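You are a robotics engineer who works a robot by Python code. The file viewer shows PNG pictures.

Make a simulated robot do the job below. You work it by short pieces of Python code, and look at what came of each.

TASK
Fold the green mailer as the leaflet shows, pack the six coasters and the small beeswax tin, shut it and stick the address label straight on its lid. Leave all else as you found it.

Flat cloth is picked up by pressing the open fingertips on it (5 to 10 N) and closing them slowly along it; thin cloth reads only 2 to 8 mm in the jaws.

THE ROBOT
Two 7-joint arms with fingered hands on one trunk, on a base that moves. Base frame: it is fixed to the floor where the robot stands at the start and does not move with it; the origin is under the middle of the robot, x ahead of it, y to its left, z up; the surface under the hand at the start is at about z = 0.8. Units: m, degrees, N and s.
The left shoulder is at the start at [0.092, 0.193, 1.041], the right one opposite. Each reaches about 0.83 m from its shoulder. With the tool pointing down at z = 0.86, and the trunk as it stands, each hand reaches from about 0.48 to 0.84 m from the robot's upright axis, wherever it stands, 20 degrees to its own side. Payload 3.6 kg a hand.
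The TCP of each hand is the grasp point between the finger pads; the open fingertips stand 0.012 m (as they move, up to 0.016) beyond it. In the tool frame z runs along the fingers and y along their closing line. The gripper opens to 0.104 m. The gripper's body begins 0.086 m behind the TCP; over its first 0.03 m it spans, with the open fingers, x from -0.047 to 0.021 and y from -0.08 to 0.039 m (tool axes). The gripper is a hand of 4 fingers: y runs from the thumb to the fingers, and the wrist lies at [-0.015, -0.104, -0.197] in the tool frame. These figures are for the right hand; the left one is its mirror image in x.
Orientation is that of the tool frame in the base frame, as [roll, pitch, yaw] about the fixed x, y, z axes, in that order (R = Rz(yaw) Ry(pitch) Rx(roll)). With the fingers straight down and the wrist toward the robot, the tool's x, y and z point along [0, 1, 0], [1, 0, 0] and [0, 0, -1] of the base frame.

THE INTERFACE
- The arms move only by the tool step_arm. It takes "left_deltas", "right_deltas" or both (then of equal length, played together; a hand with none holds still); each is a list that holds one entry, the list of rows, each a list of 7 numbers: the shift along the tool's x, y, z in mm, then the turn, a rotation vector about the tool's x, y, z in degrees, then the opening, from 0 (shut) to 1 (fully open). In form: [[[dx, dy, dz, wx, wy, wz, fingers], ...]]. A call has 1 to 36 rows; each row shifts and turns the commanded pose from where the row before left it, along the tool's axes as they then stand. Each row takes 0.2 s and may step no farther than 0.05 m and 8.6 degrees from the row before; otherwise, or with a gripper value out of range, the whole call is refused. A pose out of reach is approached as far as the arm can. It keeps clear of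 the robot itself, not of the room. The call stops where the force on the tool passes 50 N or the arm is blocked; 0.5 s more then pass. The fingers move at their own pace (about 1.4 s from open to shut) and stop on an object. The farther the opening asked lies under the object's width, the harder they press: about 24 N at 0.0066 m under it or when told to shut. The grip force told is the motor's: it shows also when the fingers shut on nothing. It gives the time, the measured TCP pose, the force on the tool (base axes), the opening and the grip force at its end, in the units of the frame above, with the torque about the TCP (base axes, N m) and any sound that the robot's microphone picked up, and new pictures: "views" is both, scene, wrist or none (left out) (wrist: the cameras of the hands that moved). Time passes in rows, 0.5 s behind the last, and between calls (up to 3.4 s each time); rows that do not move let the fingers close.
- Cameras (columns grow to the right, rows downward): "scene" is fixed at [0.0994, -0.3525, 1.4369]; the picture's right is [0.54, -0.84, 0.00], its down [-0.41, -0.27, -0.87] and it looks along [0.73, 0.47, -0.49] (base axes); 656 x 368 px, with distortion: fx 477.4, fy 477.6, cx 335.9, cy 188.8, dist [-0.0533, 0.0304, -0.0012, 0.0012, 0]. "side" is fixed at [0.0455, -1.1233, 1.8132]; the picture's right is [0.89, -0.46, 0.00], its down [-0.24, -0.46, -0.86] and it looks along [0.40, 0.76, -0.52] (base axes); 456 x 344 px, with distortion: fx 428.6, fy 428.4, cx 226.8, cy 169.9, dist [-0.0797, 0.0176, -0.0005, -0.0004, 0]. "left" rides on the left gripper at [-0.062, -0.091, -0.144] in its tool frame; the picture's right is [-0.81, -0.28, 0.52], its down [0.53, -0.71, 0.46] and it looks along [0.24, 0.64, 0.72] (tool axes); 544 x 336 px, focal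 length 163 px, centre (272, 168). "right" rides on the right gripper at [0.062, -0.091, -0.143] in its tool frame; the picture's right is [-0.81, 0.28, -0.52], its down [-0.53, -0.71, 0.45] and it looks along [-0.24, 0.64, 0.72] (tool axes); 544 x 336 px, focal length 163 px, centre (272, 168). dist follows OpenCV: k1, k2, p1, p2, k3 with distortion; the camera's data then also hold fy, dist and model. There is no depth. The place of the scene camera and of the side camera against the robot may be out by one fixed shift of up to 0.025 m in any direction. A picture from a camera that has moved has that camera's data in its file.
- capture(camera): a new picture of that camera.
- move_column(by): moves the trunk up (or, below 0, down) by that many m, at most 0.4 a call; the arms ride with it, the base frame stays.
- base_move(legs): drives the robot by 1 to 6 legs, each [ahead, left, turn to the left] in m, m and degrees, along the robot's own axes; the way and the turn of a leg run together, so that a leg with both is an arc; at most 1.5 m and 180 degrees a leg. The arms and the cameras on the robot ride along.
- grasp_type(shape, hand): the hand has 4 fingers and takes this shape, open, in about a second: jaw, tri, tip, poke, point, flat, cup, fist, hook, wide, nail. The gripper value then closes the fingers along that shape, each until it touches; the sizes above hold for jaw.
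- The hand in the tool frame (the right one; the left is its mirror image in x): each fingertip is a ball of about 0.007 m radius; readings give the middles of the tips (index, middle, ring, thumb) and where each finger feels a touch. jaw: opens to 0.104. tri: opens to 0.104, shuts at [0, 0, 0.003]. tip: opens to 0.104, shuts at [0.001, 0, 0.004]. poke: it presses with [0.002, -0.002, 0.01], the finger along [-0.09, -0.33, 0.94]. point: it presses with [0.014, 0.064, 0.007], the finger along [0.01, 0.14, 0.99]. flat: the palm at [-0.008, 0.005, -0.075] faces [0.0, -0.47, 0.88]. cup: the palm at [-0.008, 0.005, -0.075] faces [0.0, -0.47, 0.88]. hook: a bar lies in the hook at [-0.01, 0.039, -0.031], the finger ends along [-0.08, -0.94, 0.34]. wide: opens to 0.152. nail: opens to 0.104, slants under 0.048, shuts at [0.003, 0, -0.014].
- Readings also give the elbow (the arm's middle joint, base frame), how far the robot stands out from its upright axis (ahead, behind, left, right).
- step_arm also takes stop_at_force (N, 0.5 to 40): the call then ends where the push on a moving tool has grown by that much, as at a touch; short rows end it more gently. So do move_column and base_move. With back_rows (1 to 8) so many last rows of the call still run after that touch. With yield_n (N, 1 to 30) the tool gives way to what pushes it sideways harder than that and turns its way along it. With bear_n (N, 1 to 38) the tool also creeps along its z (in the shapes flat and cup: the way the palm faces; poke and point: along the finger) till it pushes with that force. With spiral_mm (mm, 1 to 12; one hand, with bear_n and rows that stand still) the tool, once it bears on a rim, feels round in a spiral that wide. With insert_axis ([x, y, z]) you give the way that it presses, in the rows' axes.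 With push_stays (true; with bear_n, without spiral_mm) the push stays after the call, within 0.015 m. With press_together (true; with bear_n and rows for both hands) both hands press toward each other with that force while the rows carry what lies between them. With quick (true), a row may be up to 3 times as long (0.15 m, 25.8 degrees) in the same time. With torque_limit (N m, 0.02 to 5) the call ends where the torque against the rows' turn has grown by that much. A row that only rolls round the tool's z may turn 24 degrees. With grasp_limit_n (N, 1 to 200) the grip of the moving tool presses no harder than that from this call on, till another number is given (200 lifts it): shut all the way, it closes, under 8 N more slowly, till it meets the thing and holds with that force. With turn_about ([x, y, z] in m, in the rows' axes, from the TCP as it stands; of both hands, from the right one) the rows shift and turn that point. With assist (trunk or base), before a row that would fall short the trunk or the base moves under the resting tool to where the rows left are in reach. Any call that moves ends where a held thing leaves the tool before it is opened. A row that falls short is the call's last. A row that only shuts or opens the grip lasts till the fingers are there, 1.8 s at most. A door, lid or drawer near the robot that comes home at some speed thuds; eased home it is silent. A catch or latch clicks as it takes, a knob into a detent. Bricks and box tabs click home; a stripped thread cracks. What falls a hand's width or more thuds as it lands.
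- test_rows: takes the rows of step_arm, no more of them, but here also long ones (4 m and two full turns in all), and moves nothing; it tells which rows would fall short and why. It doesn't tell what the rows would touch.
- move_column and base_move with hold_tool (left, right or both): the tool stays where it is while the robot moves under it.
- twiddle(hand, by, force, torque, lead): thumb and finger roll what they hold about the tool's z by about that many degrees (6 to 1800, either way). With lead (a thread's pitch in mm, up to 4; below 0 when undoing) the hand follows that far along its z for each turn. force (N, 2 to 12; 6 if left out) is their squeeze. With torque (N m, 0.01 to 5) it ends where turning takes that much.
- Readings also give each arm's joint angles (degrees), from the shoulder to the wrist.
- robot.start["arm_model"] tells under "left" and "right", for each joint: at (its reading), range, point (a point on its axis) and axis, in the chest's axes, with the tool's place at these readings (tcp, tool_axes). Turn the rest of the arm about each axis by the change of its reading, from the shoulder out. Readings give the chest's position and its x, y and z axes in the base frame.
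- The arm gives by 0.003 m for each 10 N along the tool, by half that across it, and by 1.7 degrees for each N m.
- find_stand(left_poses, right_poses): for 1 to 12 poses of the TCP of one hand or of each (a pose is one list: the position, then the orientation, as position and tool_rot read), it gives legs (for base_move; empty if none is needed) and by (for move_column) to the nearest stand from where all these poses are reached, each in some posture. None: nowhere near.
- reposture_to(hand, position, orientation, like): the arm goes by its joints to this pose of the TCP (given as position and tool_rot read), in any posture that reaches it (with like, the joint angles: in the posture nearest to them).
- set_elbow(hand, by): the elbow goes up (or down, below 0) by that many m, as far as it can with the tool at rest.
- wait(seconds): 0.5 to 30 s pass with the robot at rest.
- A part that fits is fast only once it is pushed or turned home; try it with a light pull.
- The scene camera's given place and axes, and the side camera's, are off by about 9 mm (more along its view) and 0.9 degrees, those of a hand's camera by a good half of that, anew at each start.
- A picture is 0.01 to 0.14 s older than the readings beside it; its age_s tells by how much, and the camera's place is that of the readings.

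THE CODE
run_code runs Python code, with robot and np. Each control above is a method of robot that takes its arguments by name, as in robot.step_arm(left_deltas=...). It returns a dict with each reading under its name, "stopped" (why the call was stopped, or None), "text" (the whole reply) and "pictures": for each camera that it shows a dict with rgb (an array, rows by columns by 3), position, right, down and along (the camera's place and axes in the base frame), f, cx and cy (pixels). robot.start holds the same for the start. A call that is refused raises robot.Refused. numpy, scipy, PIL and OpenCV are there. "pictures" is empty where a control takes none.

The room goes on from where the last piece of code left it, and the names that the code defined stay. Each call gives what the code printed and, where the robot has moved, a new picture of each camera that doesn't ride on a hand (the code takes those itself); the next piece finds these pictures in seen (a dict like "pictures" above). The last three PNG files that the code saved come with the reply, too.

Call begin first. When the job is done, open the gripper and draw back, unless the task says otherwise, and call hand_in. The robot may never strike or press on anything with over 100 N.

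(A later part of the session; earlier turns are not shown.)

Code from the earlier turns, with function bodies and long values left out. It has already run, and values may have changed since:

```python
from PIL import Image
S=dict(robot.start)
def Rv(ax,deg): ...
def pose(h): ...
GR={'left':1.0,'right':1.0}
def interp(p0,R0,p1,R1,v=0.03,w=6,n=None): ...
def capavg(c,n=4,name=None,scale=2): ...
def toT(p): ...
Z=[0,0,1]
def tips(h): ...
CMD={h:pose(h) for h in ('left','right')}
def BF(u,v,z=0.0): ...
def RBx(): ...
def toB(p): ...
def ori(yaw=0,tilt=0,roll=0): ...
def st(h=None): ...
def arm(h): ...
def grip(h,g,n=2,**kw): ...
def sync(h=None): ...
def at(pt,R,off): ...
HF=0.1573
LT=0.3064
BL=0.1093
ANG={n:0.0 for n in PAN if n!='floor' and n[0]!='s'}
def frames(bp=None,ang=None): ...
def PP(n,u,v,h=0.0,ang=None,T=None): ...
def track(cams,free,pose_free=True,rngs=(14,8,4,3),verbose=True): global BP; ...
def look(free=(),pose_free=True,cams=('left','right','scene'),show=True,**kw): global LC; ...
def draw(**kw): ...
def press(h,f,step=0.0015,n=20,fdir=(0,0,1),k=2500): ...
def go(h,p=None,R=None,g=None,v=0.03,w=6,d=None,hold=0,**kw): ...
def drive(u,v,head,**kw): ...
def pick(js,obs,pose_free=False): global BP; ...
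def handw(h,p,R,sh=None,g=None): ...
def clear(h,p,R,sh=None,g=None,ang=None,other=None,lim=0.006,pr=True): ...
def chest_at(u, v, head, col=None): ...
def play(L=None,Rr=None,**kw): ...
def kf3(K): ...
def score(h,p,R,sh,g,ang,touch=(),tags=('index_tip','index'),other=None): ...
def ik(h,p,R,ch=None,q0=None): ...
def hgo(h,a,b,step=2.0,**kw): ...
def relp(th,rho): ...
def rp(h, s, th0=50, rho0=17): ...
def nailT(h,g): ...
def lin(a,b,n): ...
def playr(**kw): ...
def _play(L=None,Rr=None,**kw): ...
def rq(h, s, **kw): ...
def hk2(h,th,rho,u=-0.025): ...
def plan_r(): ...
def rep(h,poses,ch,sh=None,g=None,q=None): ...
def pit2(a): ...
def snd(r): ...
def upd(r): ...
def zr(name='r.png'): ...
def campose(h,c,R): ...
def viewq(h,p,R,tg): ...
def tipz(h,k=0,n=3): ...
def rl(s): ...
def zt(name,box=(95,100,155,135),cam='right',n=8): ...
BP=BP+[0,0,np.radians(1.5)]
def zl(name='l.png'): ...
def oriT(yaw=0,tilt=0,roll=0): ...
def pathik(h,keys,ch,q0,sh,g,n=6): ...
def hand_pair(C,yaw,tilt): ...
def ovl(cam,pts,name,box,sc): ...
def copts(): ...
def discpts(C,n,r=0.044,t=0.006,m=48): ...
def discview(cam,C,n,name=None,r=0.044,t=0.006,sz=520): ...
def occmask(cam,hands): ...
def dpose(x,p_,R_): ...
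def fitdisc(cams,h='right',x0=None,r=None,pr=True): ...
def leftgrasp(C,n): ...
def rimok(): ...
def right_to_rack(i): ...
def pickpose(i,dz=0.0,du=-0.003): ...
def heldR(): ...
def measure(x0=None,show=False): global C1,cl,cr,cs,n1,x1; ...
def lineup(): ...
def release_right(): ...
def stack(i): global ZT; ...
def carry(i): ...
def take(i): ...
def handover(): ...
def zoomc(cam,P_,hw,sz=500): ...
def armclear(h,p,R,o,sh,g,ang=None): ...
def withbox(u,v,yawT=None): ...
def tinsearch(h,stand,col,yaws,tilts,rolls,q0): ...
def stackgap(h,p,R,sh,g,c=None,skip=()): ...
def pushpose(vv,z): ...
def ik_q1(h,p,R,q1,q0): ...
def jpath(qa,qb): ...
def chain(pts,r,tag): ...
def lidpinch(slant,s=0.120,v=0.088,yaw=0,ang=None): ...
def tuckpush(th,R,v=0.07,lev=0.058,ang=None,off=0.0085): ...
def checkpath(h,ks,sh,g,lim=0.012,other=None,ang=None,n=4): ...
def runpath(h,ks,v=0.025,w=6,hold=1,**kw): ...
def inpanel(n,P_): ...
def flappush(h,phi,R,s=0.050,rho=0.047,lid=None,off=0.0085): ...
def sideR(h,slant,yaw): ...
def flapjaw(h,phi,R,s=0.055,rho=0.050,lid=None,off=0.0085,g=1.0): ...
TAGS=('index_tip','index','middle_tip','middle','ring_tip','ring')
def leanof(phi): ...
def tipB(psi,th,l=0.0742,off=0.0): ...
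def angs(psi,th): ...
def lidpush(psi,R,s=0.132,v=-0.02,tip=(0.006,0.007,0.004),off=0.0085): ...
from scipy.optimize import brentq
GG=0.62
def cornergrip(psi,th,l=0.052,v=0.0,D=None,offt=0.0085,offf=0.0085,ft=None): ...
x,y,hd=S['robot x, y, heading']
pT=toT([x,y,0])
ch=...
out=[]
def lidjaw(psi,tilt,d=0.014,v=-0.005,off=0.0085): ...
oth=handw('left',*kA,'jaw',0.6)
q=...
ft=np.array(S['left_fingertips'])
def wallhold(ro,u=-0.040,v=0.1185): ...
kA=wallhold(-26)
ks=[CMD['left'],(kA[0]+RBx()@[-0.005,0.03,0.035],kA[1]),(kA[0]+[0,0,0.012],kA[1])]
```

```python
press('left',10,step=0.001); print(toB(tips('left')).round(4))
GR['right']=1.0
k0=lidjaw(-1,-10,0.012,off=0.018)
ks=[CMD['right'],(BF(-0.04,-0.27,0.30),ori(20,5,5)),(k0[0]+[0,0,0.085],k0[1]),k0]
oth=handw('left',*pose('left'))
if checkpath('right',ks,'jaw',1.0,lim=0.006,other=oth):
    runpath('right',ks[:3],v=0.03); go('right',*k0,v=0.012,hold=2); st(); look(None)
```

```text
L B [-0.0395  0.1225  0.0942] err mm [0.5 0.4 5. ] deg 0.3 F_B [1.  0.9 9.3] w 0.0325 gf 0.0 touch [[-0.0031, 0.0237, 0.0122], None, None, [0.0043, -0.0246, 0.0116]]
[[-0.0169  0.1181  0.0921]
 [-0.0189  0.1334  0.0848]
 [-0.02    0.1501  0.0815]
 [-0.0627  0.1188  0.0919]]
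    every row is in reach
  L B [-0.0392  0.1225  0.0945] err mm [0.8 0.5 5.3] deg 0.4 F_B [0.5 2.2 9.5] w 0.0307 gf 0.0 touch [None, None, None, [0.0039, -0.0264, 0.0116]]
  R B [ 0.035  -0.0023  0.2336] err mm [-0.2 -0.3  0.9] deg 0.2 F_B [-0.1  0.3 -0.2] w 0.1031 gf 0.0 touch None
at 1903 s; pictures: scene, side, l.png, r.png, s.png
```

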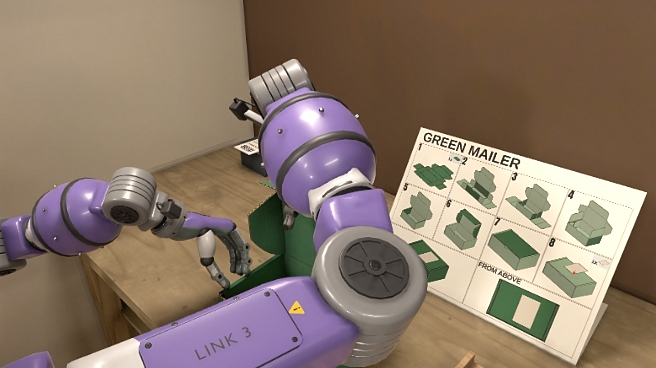

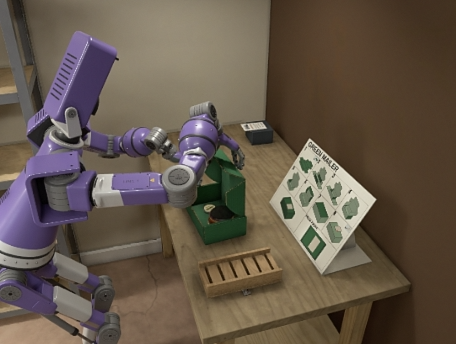

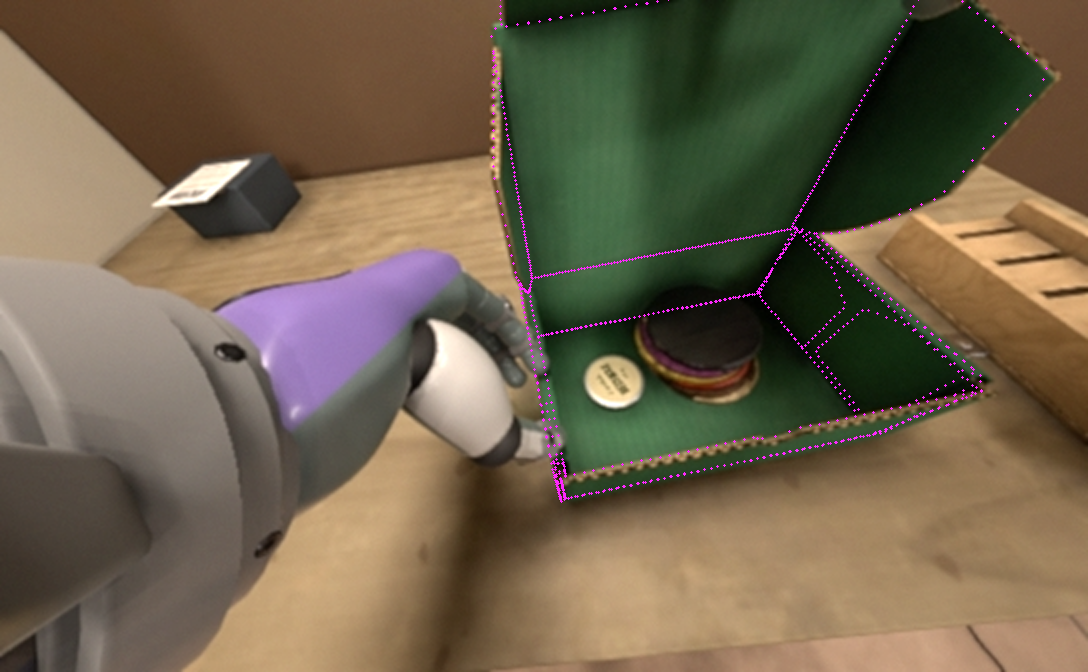

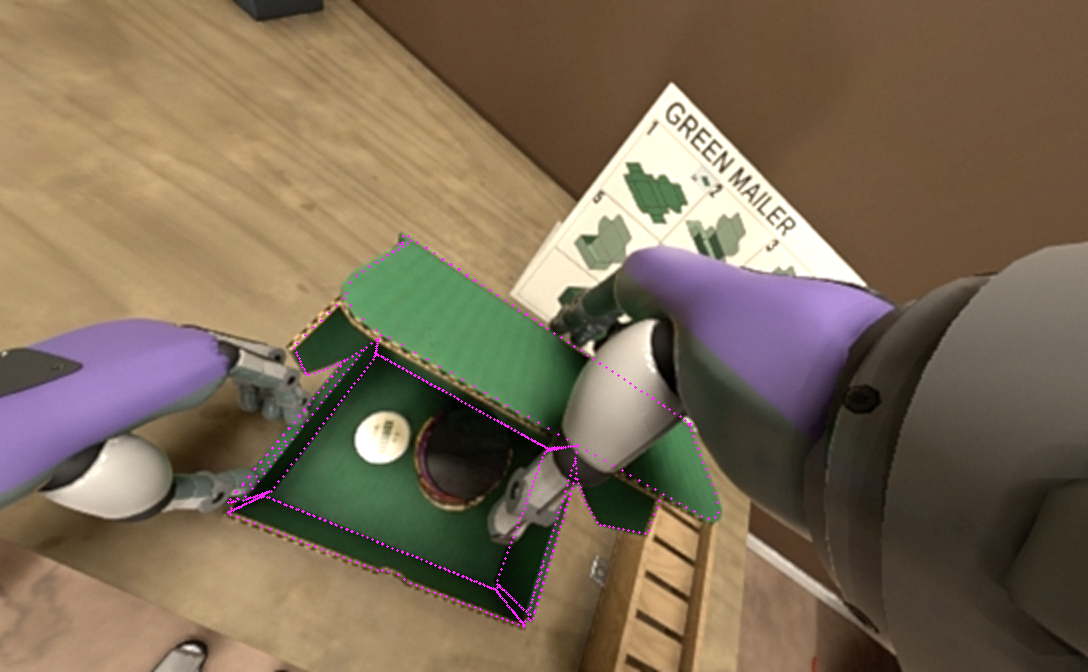

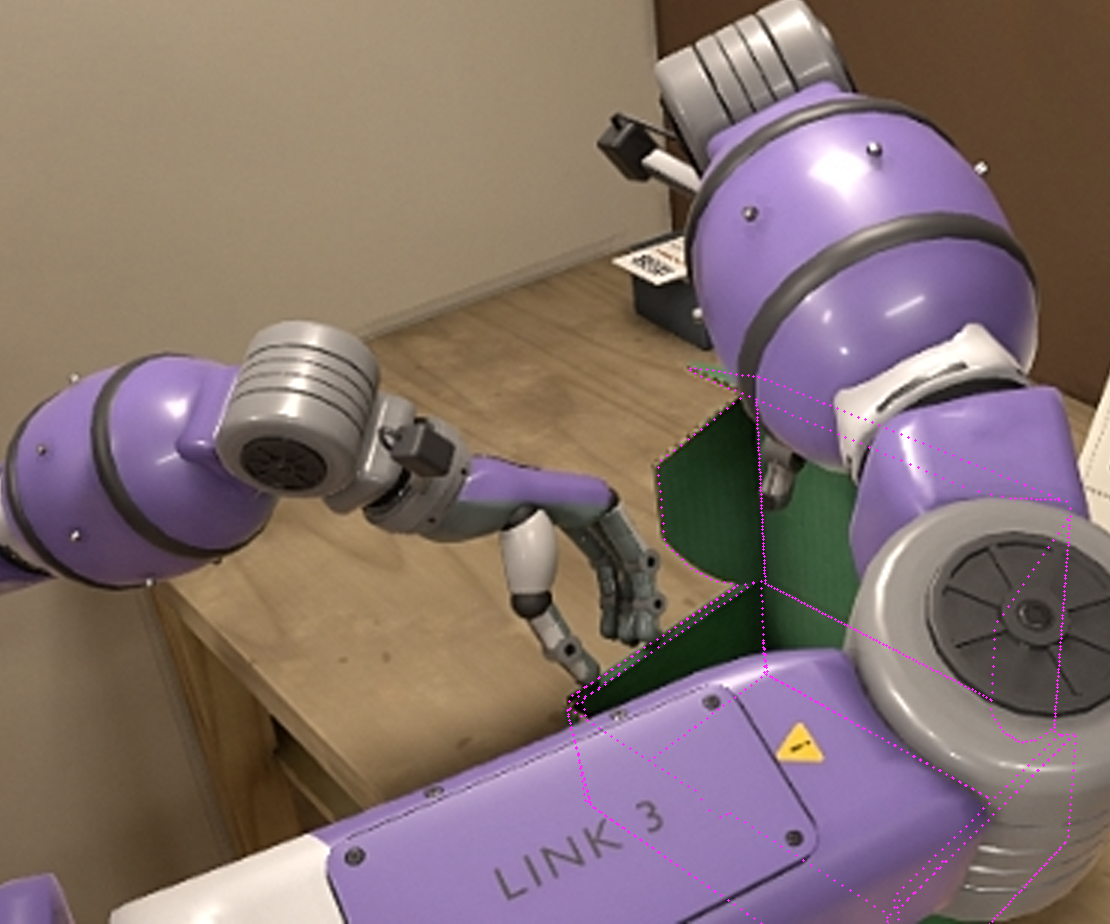

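```python
def lj(psi):
    return lidjaw(psi,np.interp(psi,[0,10,20,35,50,66],[-10,-10,-8,-5,0,5]),np.interp(psi,[0,10,20,35,50,66],[0.012,0.014,0.018,0.022,0.025,0.025]))
def lidto(a,b,step=2):
    pa=interp(*CMD['right'],*lj(a),0.004,3)+[lj(p) for p in np.linspace(a,b,int(abs(b-a)/step)+1)[1:]]
    play(Rr=pa+[pa[-1]]*3); F=np.array(S['right_mean force'])@RBx(); print('psi',b,'F',F.round(1),'L',(np.array(S['left_mean force'])@RBx()).round(1),S.get('right_touch')); return np.linalg.norm(F)
a=-1
for b in(8,16,24,32):
    f=lidto(a,b); a=b
    if f>5: break
ANG['lid']=a+90-ANG['K']; look(['lid','K'],False)
```

```text
psi 8 F [0.9 0.1 0. ] L [ 0.3  2.5 10. ] [None, [-0.0114, 0.0533, 0.005], None, None]
psi 16 F [ 1.7 -0.1  1.2] L [0.1 1.9 9.9] [[0.0065, 0.0539, 0.0059], [-0.0109, 0.054, 0.0059], None, None]
psi 24 F [ 2.6 -1.1  1.9] L [-0.3  2.3  9.2] [[0.0056, 0.0516, 0.0051], [-0.0108, 0.0535, 0.0076], None, None]
psi 32 F [ 3.6 -3.1  3.8] L [-0.7  1.5  8.7] [[0.0067, 0.0478, 0.007], None, None, [-0.0008, -0.0436, -0.0175]]
BP [0.5934 0.0287] yaw -5.31 sd [31.6 31.6 31.6] {'lid': '45.5~1.2', 'K': '76.4~1.0'} n [27, 47, 55] med 1.34
at 1912 s; pictures: scene, side, l.png, r.png, s.png
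```

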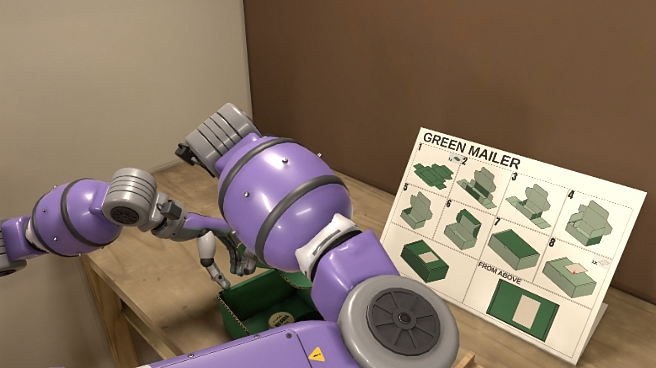

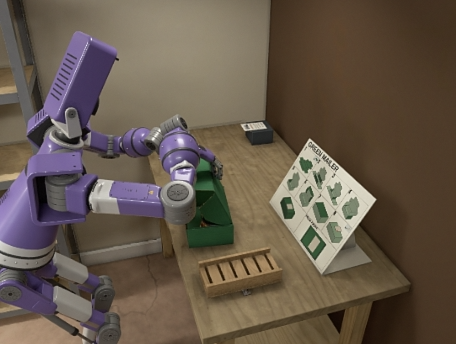

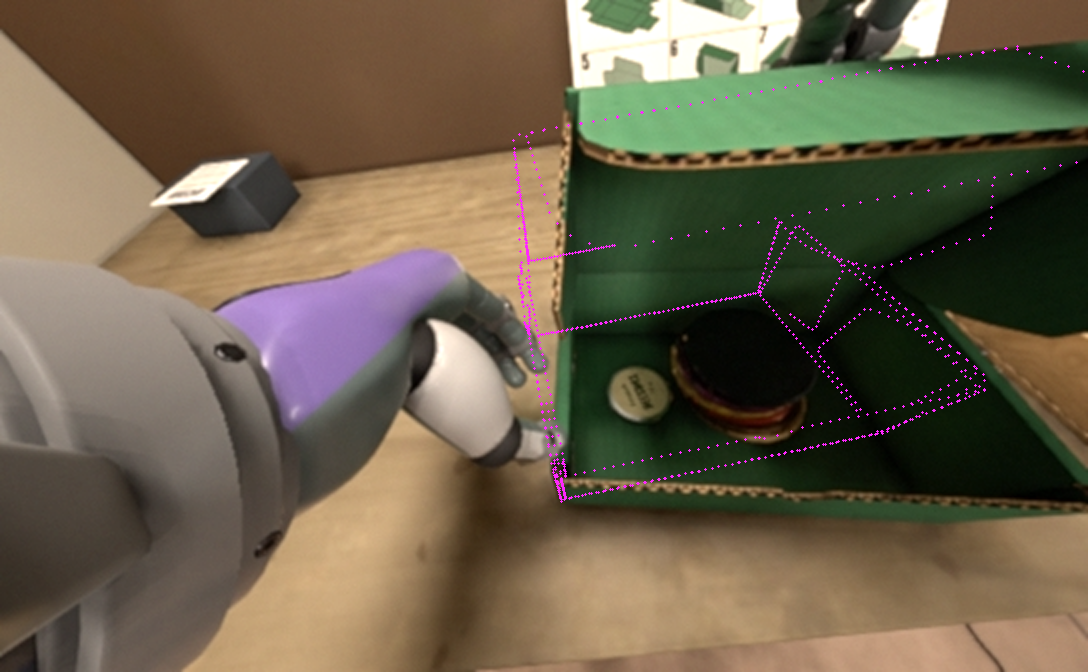

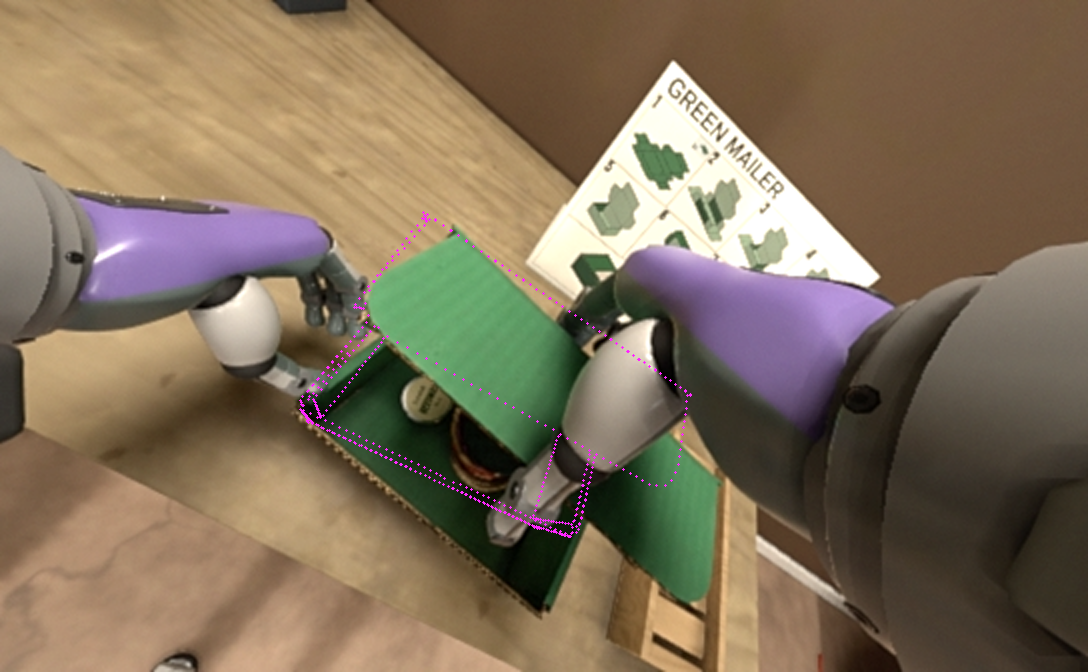

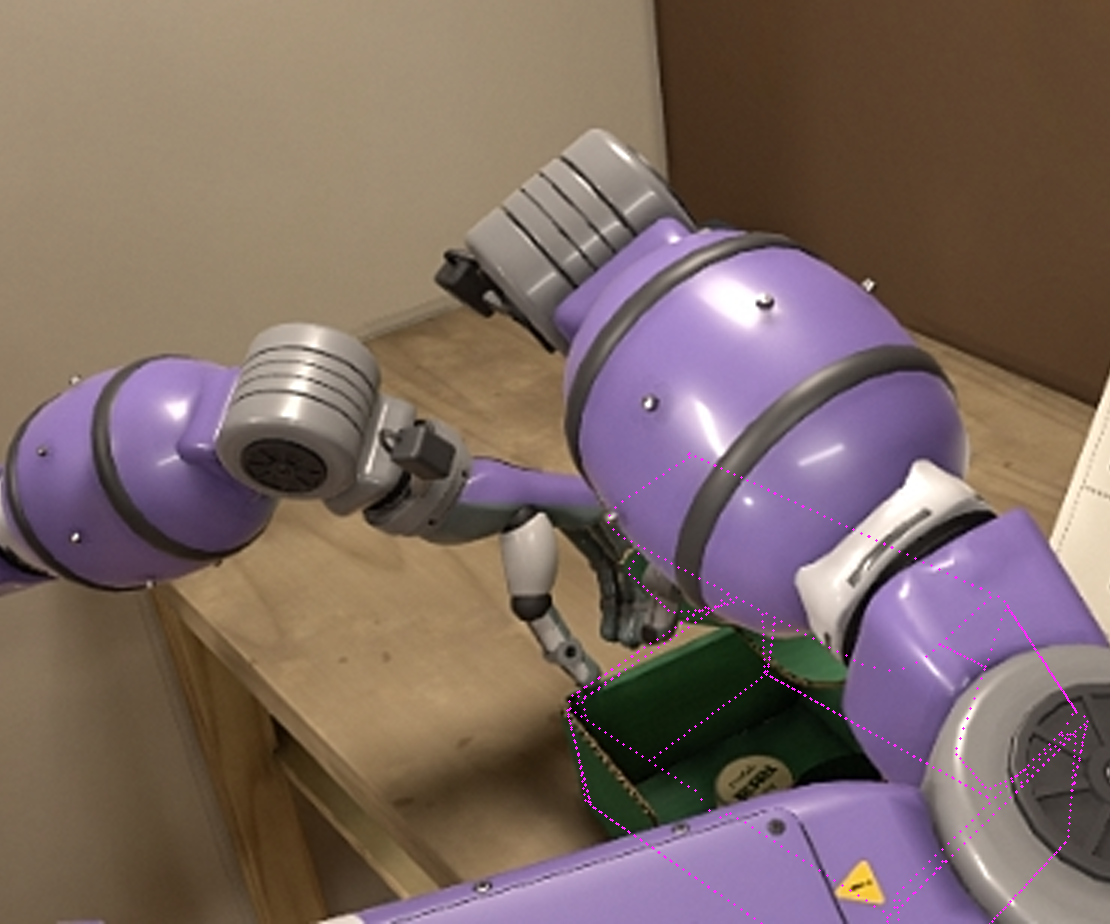

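```python
ANG.update(K=93,lid=20,tuck=60,dl=88,dr=88); 
pick(['lid','K'],[('left',(566,483),'F',-HF,0.117),('right',(545,610),'F',-HF,-0.117),('right',(300,412),'F',-HF,0.117),('scene',(568,708),'F',-HF,0.117),('left',(888,272),'lid',HF,-BL),('left',(571,90),'lid',LT,BL),('right',(456,230),'lid',LT,BL),('right',(724,478),'lid',LT,-BL)],True)
track(list(LC.values()),['lid','K','tuck'],True,rngs=(6,4,3)); draw()
```

```text
{'lid': 10.3, 'K': 99.6} res [-0.7 -1.   2.6  0.6 -0.3  0.1 -1.   0.7 -1.7 -0.  -0.5 -0.4 -0.3 -1.3  2.3  2.5]
BP [0.5627 0.0174] yaw -19.61 sd [0.2 0.2 0.1] {'lid': '20.3~0.8', 'K': '93.0~0.6', 'tuck': '60.9~0.6'} n [187, 228, 85] med 0.97
at 1912 s; pictures: l.png, r.png, s.png
```

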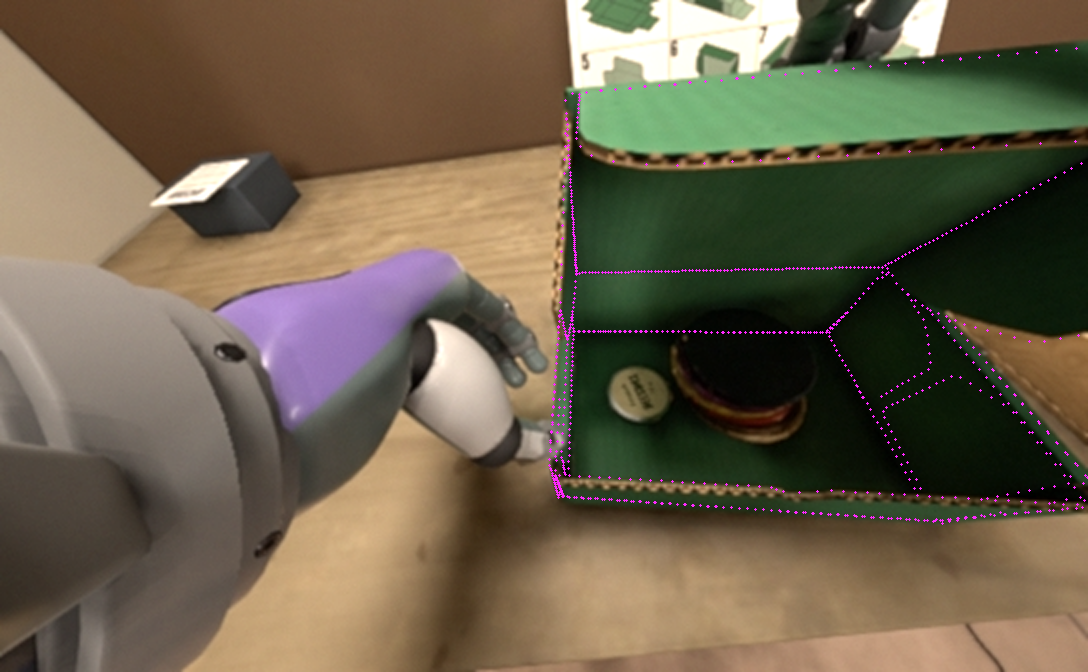

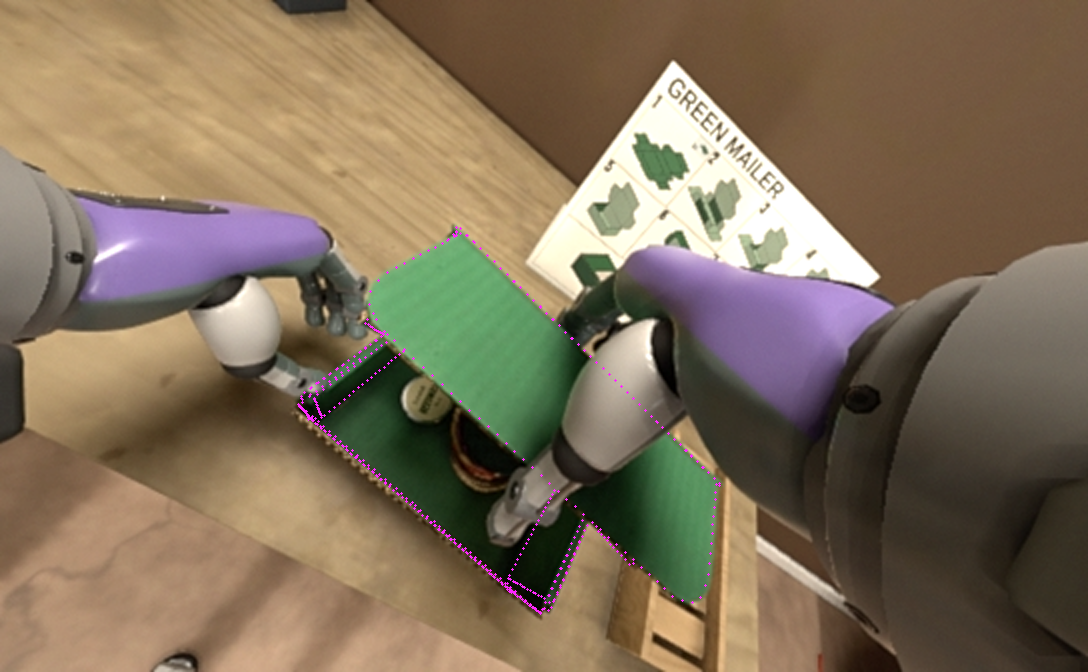

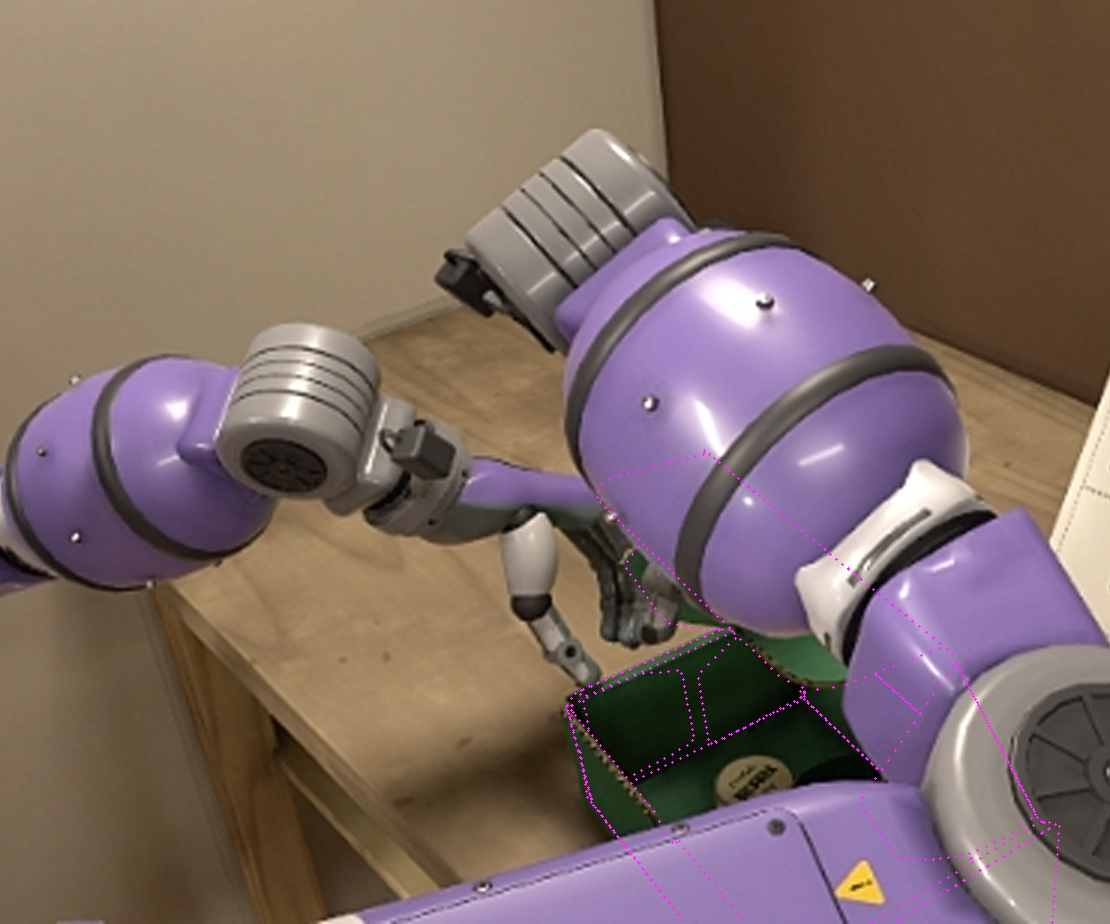

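```python
a4=capavg('left',6)
def zc(cam,P_,hw,gain=2.2,sz=600):
    a,_=zoomc(cam,P_,hw,sz); return np.clip(255*(a/255.)**0.7*gain/1.6,0,255).astype(np.uint8)
im1=np.hstack([zc(a4,BF(0.03,0.113,0.10),45),zc(a4,BF(0.04,-0.113,0.09),45)])
p0,R0=CMD['right']
go('right',d=RBx()@[0.018,0,0.012],v=0.003,hold=1); st('right')
go('right',d=RBx()@[0.018,0,0.016],v=0.004,hold=1); st('right')
go('right',d=RBx()@[0.005,0,0.06],v=0.012,hold=1); st()
ANG['lid']=5; look(['lid','K','tuck'],True)
a5=capavg('left',6); Image.fromarray(np.vstack([im1,np.hstack([zc(a5,BF(0.03,0.113,0.10),45),zc(a5,BF(0.04,-0.113,0.09),45)])])).save('d.png')
```

```text
R B [-0.0026  0.0068  0.2167] err mm [-1.1 -0.8  0.3] deg 0.2 F_B [-0.   0.4  0.1] w 0.0948 gf 0.1 touch [[0.0062, 0.0443, 0.0067], None, None, None]
  R B [0.0158 0.0063 0.2327] err mm [-0.6 -1.2  0.3] deg 0.2 F_B [ 0.3  0.1 -0.3] w 0.1015 gf 0.0 touch None
  L B [-0.0429  0.1303  0.094 ] err mm [0.8 0.9 4.8] deg 0.2 F_B [ 0.3 -0.1  8.4] w 0.0311 gf 0.1 touch [None, None, None, [0.0018, -0.0258, 0.0107]]
  R B [0.0213 0.0069 0.2918] err mm [-0.1 -0.6 -0.6] deg 0.2 F_B [ 0.3 -0.2 -0.3] w 0.1015 gf 0.1 touch None
BP [0.5616 0.0176] yaw -19.06 sd [0.2 0.2 0.1] {'lid': '7.8~1.7', 'K': '92.1~1.1', 'tuck': '61.9~1.2'} n [188, 164, 106] med 0.61
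at 1919 s; pictures: scene, side, r.png, s.png, d.png
```

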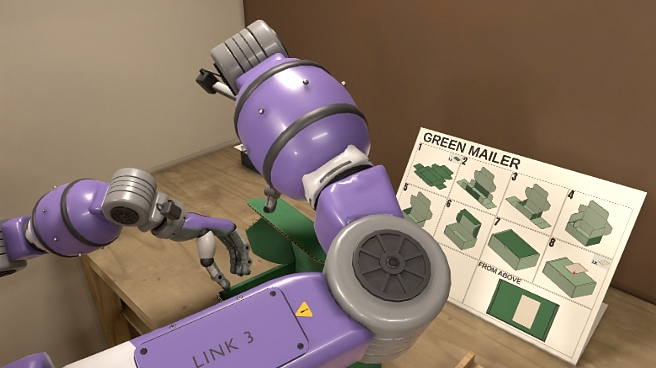

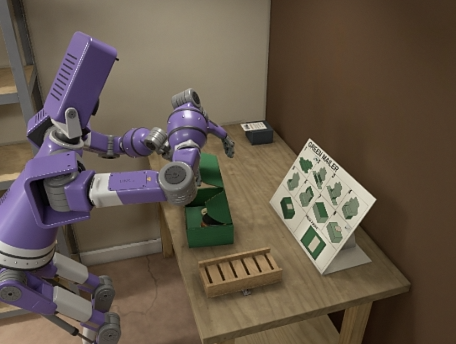

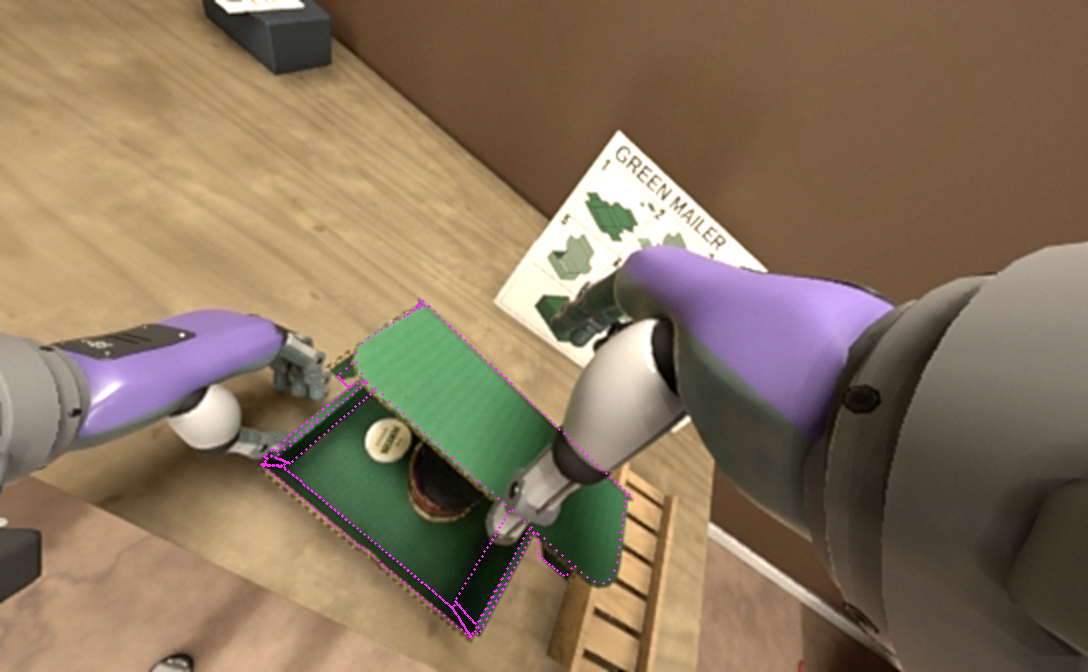

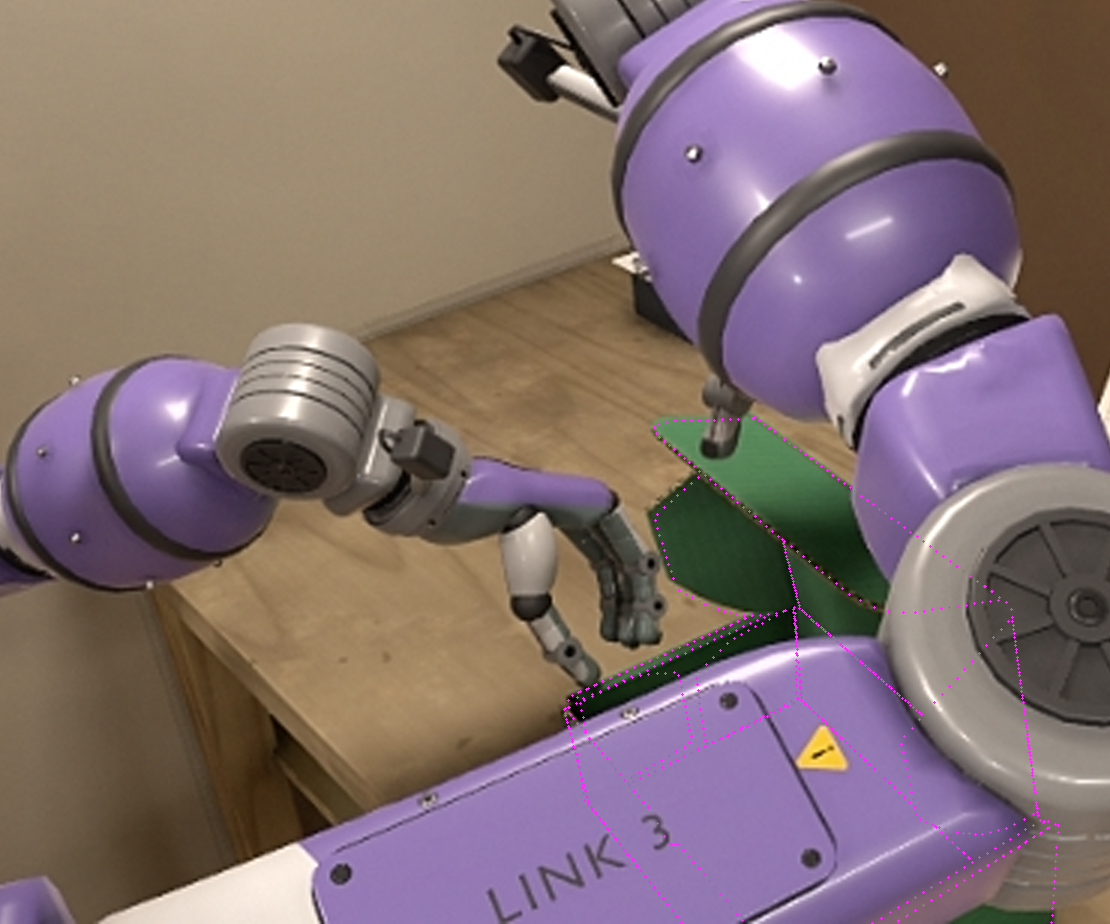

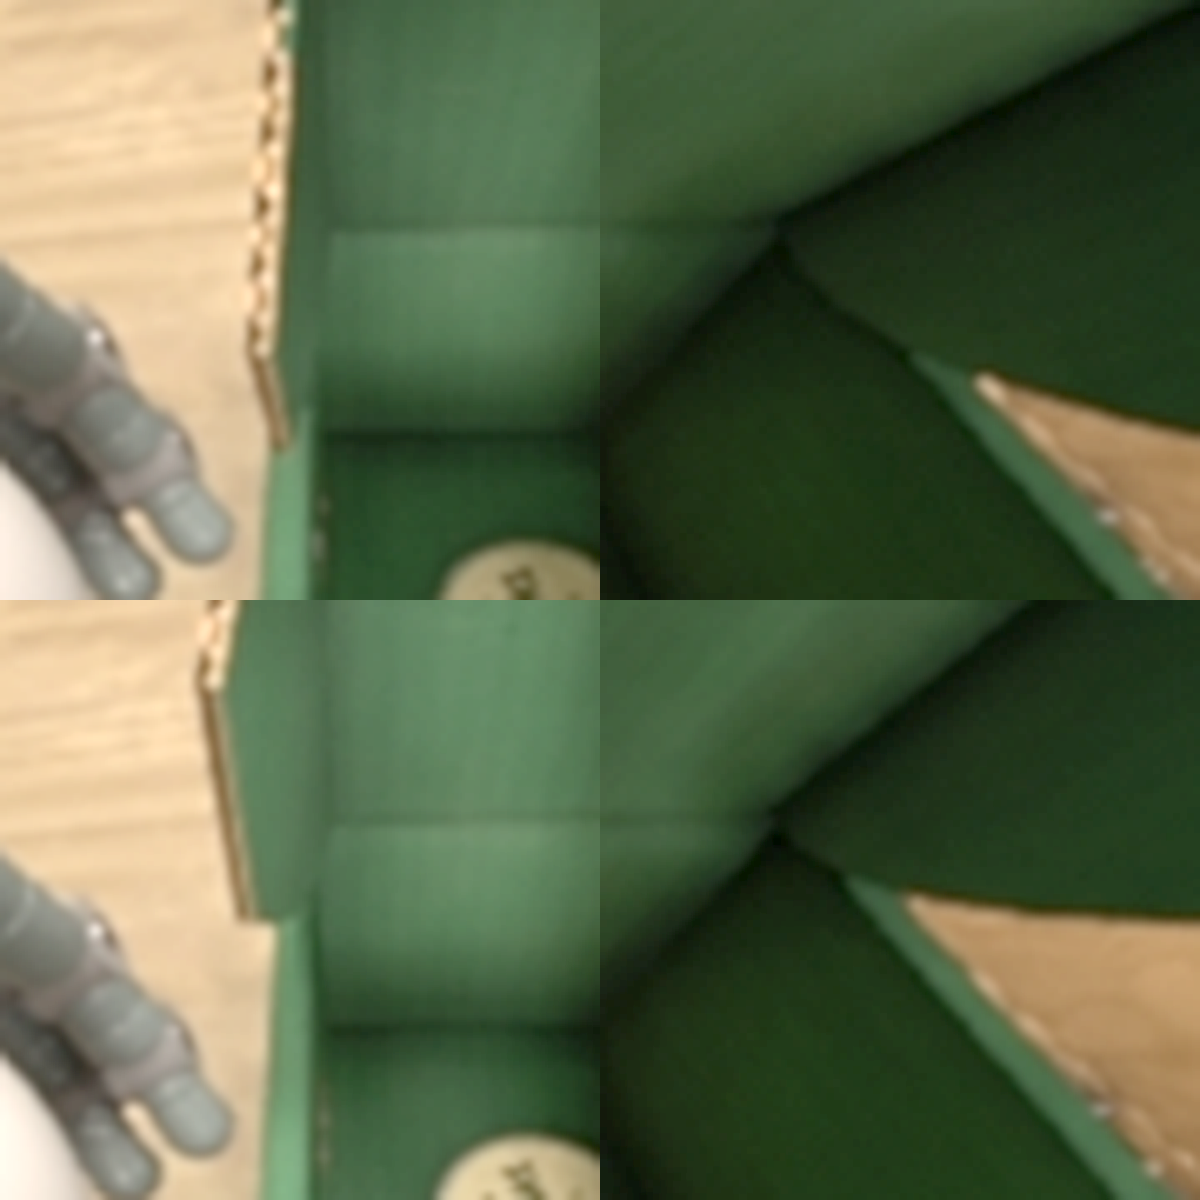

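```python
go('left',d=[0,0,0.012],v=0.004); sync('left'); go('left',d=RBx()@[-0.01,0.05,0.04],v=0.015)
go('right',BF(-0.04,-0.30,0.26),ori(35,15,10),v=0.03)
drive(0.0,0.17,-16); arm('left'); arm('right')
go('right',BF(-0.04,-0.33,0.18),ori(35,20,15),v=0.03,hold=1)
grip('left',0.8,3); ft=np.array(S['left_fingertips']); print(ft)
ANG.update(dl=81,dr=85,lid=8,K=92,tuck=61); look(['lid','K','tuck'],True)
```

```text
robot T [-0.0016  0.1645] -16.4
  left q [64.5, 50.0, -31.1, 126.7, 48.0, -80.2, 69.2] elbowT [0.26  0.564 0.996]
  right q [95.2, 106.8, -58.4, 123.5, 117.4, -42.6, -9.5] elbowT [-0.039 -0.327  1.196]
[[-0.0058  0.048   0.004 ]
 [ 0.0107  0.0489  0.0029]
 [ 0.0275  0.049  -0.0001]
 [ 0.0008 -0.05    0.0031]]
BP [0.5614 0.0175] yaw -19.25 sd [0.2 0.2 0.1] {'lid': '8.0~0.5', 'K': '91.6~0.4', 'tuck': '62.3~0.5'} n [314, 419, 270] med 0.57
at 1929 s; pictures: scene, side, l.png, r.png, s.png
```

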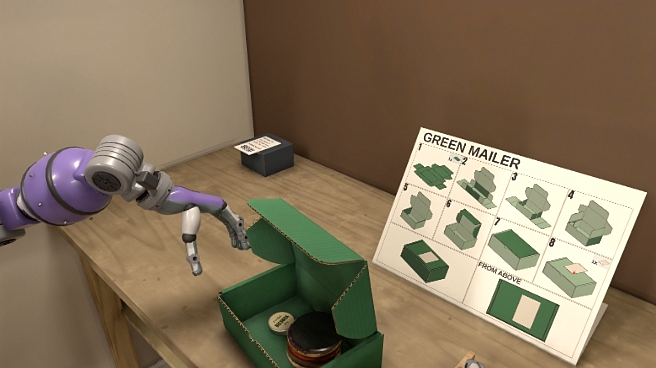

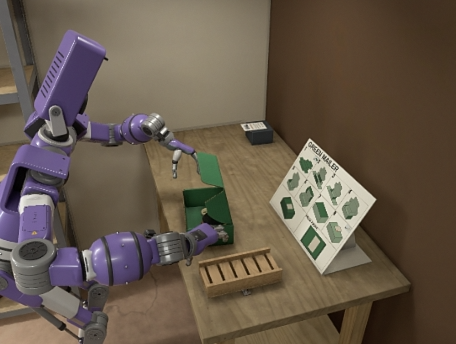

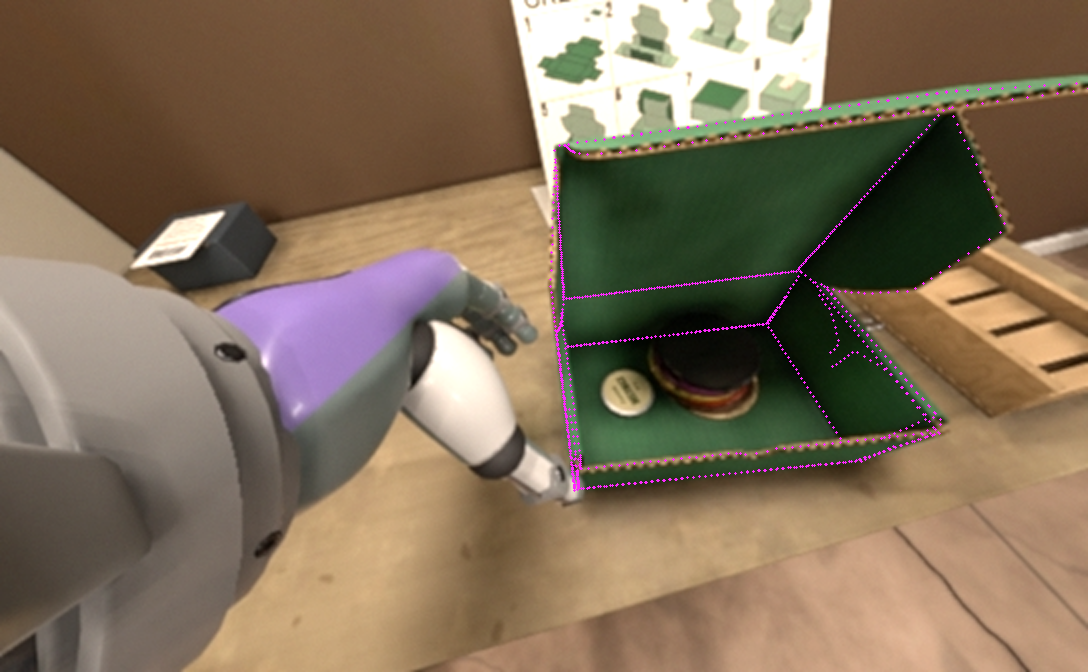

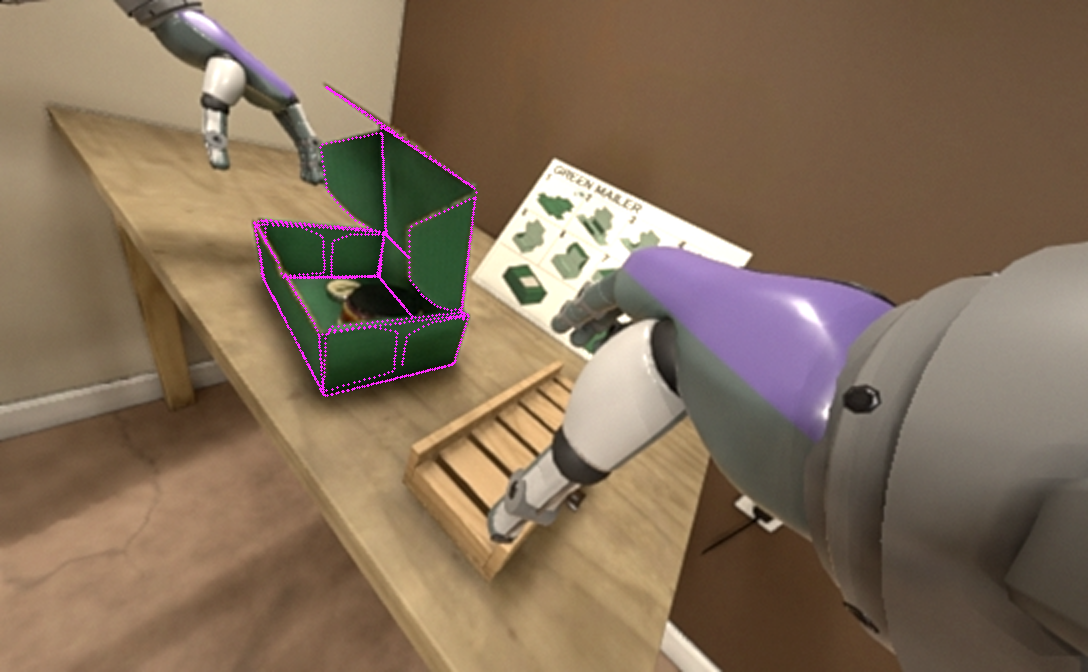

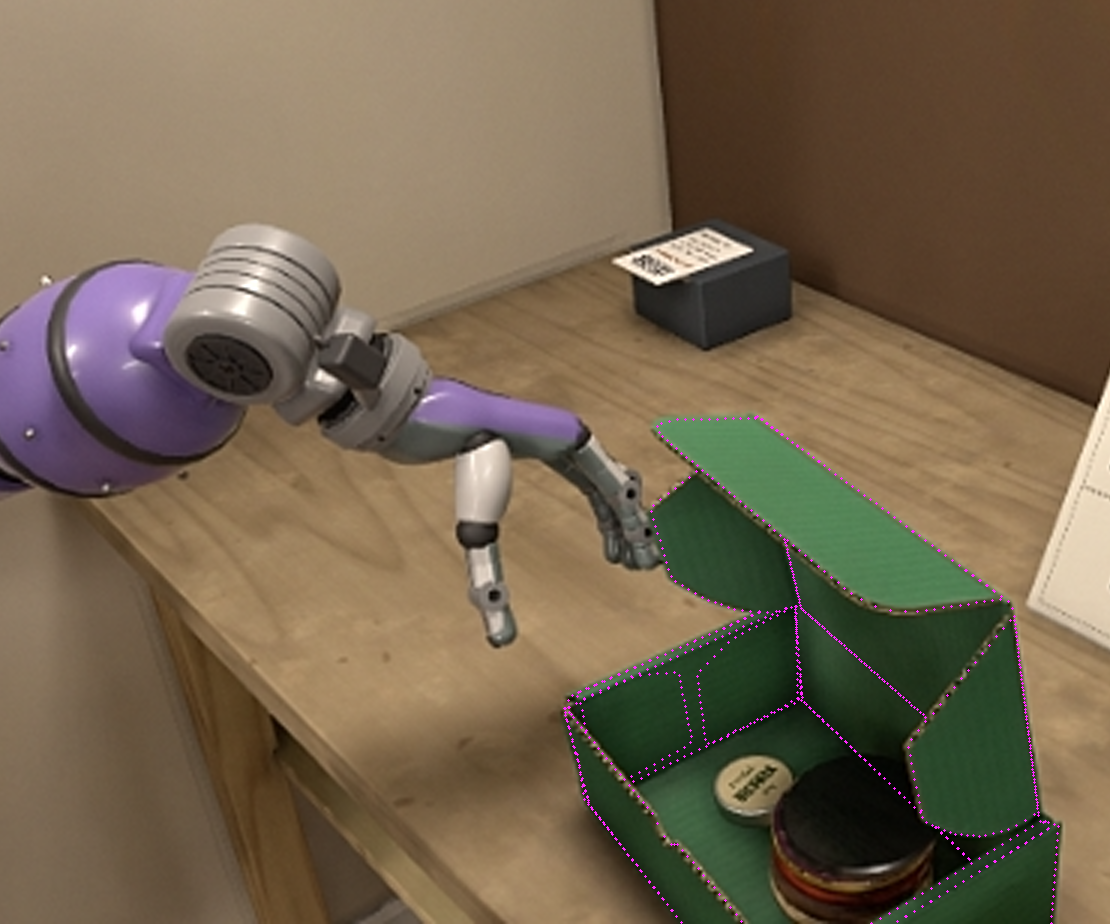

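```python
import inspect
print(BP,ANG)
print(ft)
look(None)
st()
```

```text
[ 0.5614  0.0175 -0.3359] {'F': 85.6327644133598, 'K': 91.57692245992597, 'lid': 7.950683946188671, 'tuck': 62.31681943859114, 'eFl': 90, 'eKl': 90, 'dl': 81, 'ol': 90, 'il': 180, 'eFr': 90, 'eKr': 90, 'dr': 85, 'or': 90, 'ir': 180}
[[-0.0058  0.048   0.004 ]
 [ 0.0107  0.0489  0.0029]
 [ 0.0275  0.049  -0.0001]
 [ 0.0008 -0.05    0.0031]]
  L B [-0.0568  0.1359  0.1412] err mm [ 1.   0.2 -0.3] deg 0.2 F_B [ 0.1 -0.2  0.1] w 0.0854 gf 0.1 touch None
  R B [-0.0394 -0.3301  0.1794] err mm [-0.6 -0.  -0.6] deg 0.3 F_B [-0.1 -0.1 -0.3] w 0.1015 gf 0.0 touch None
at 1929 s; pictures: l.png, r.png, s.png
```

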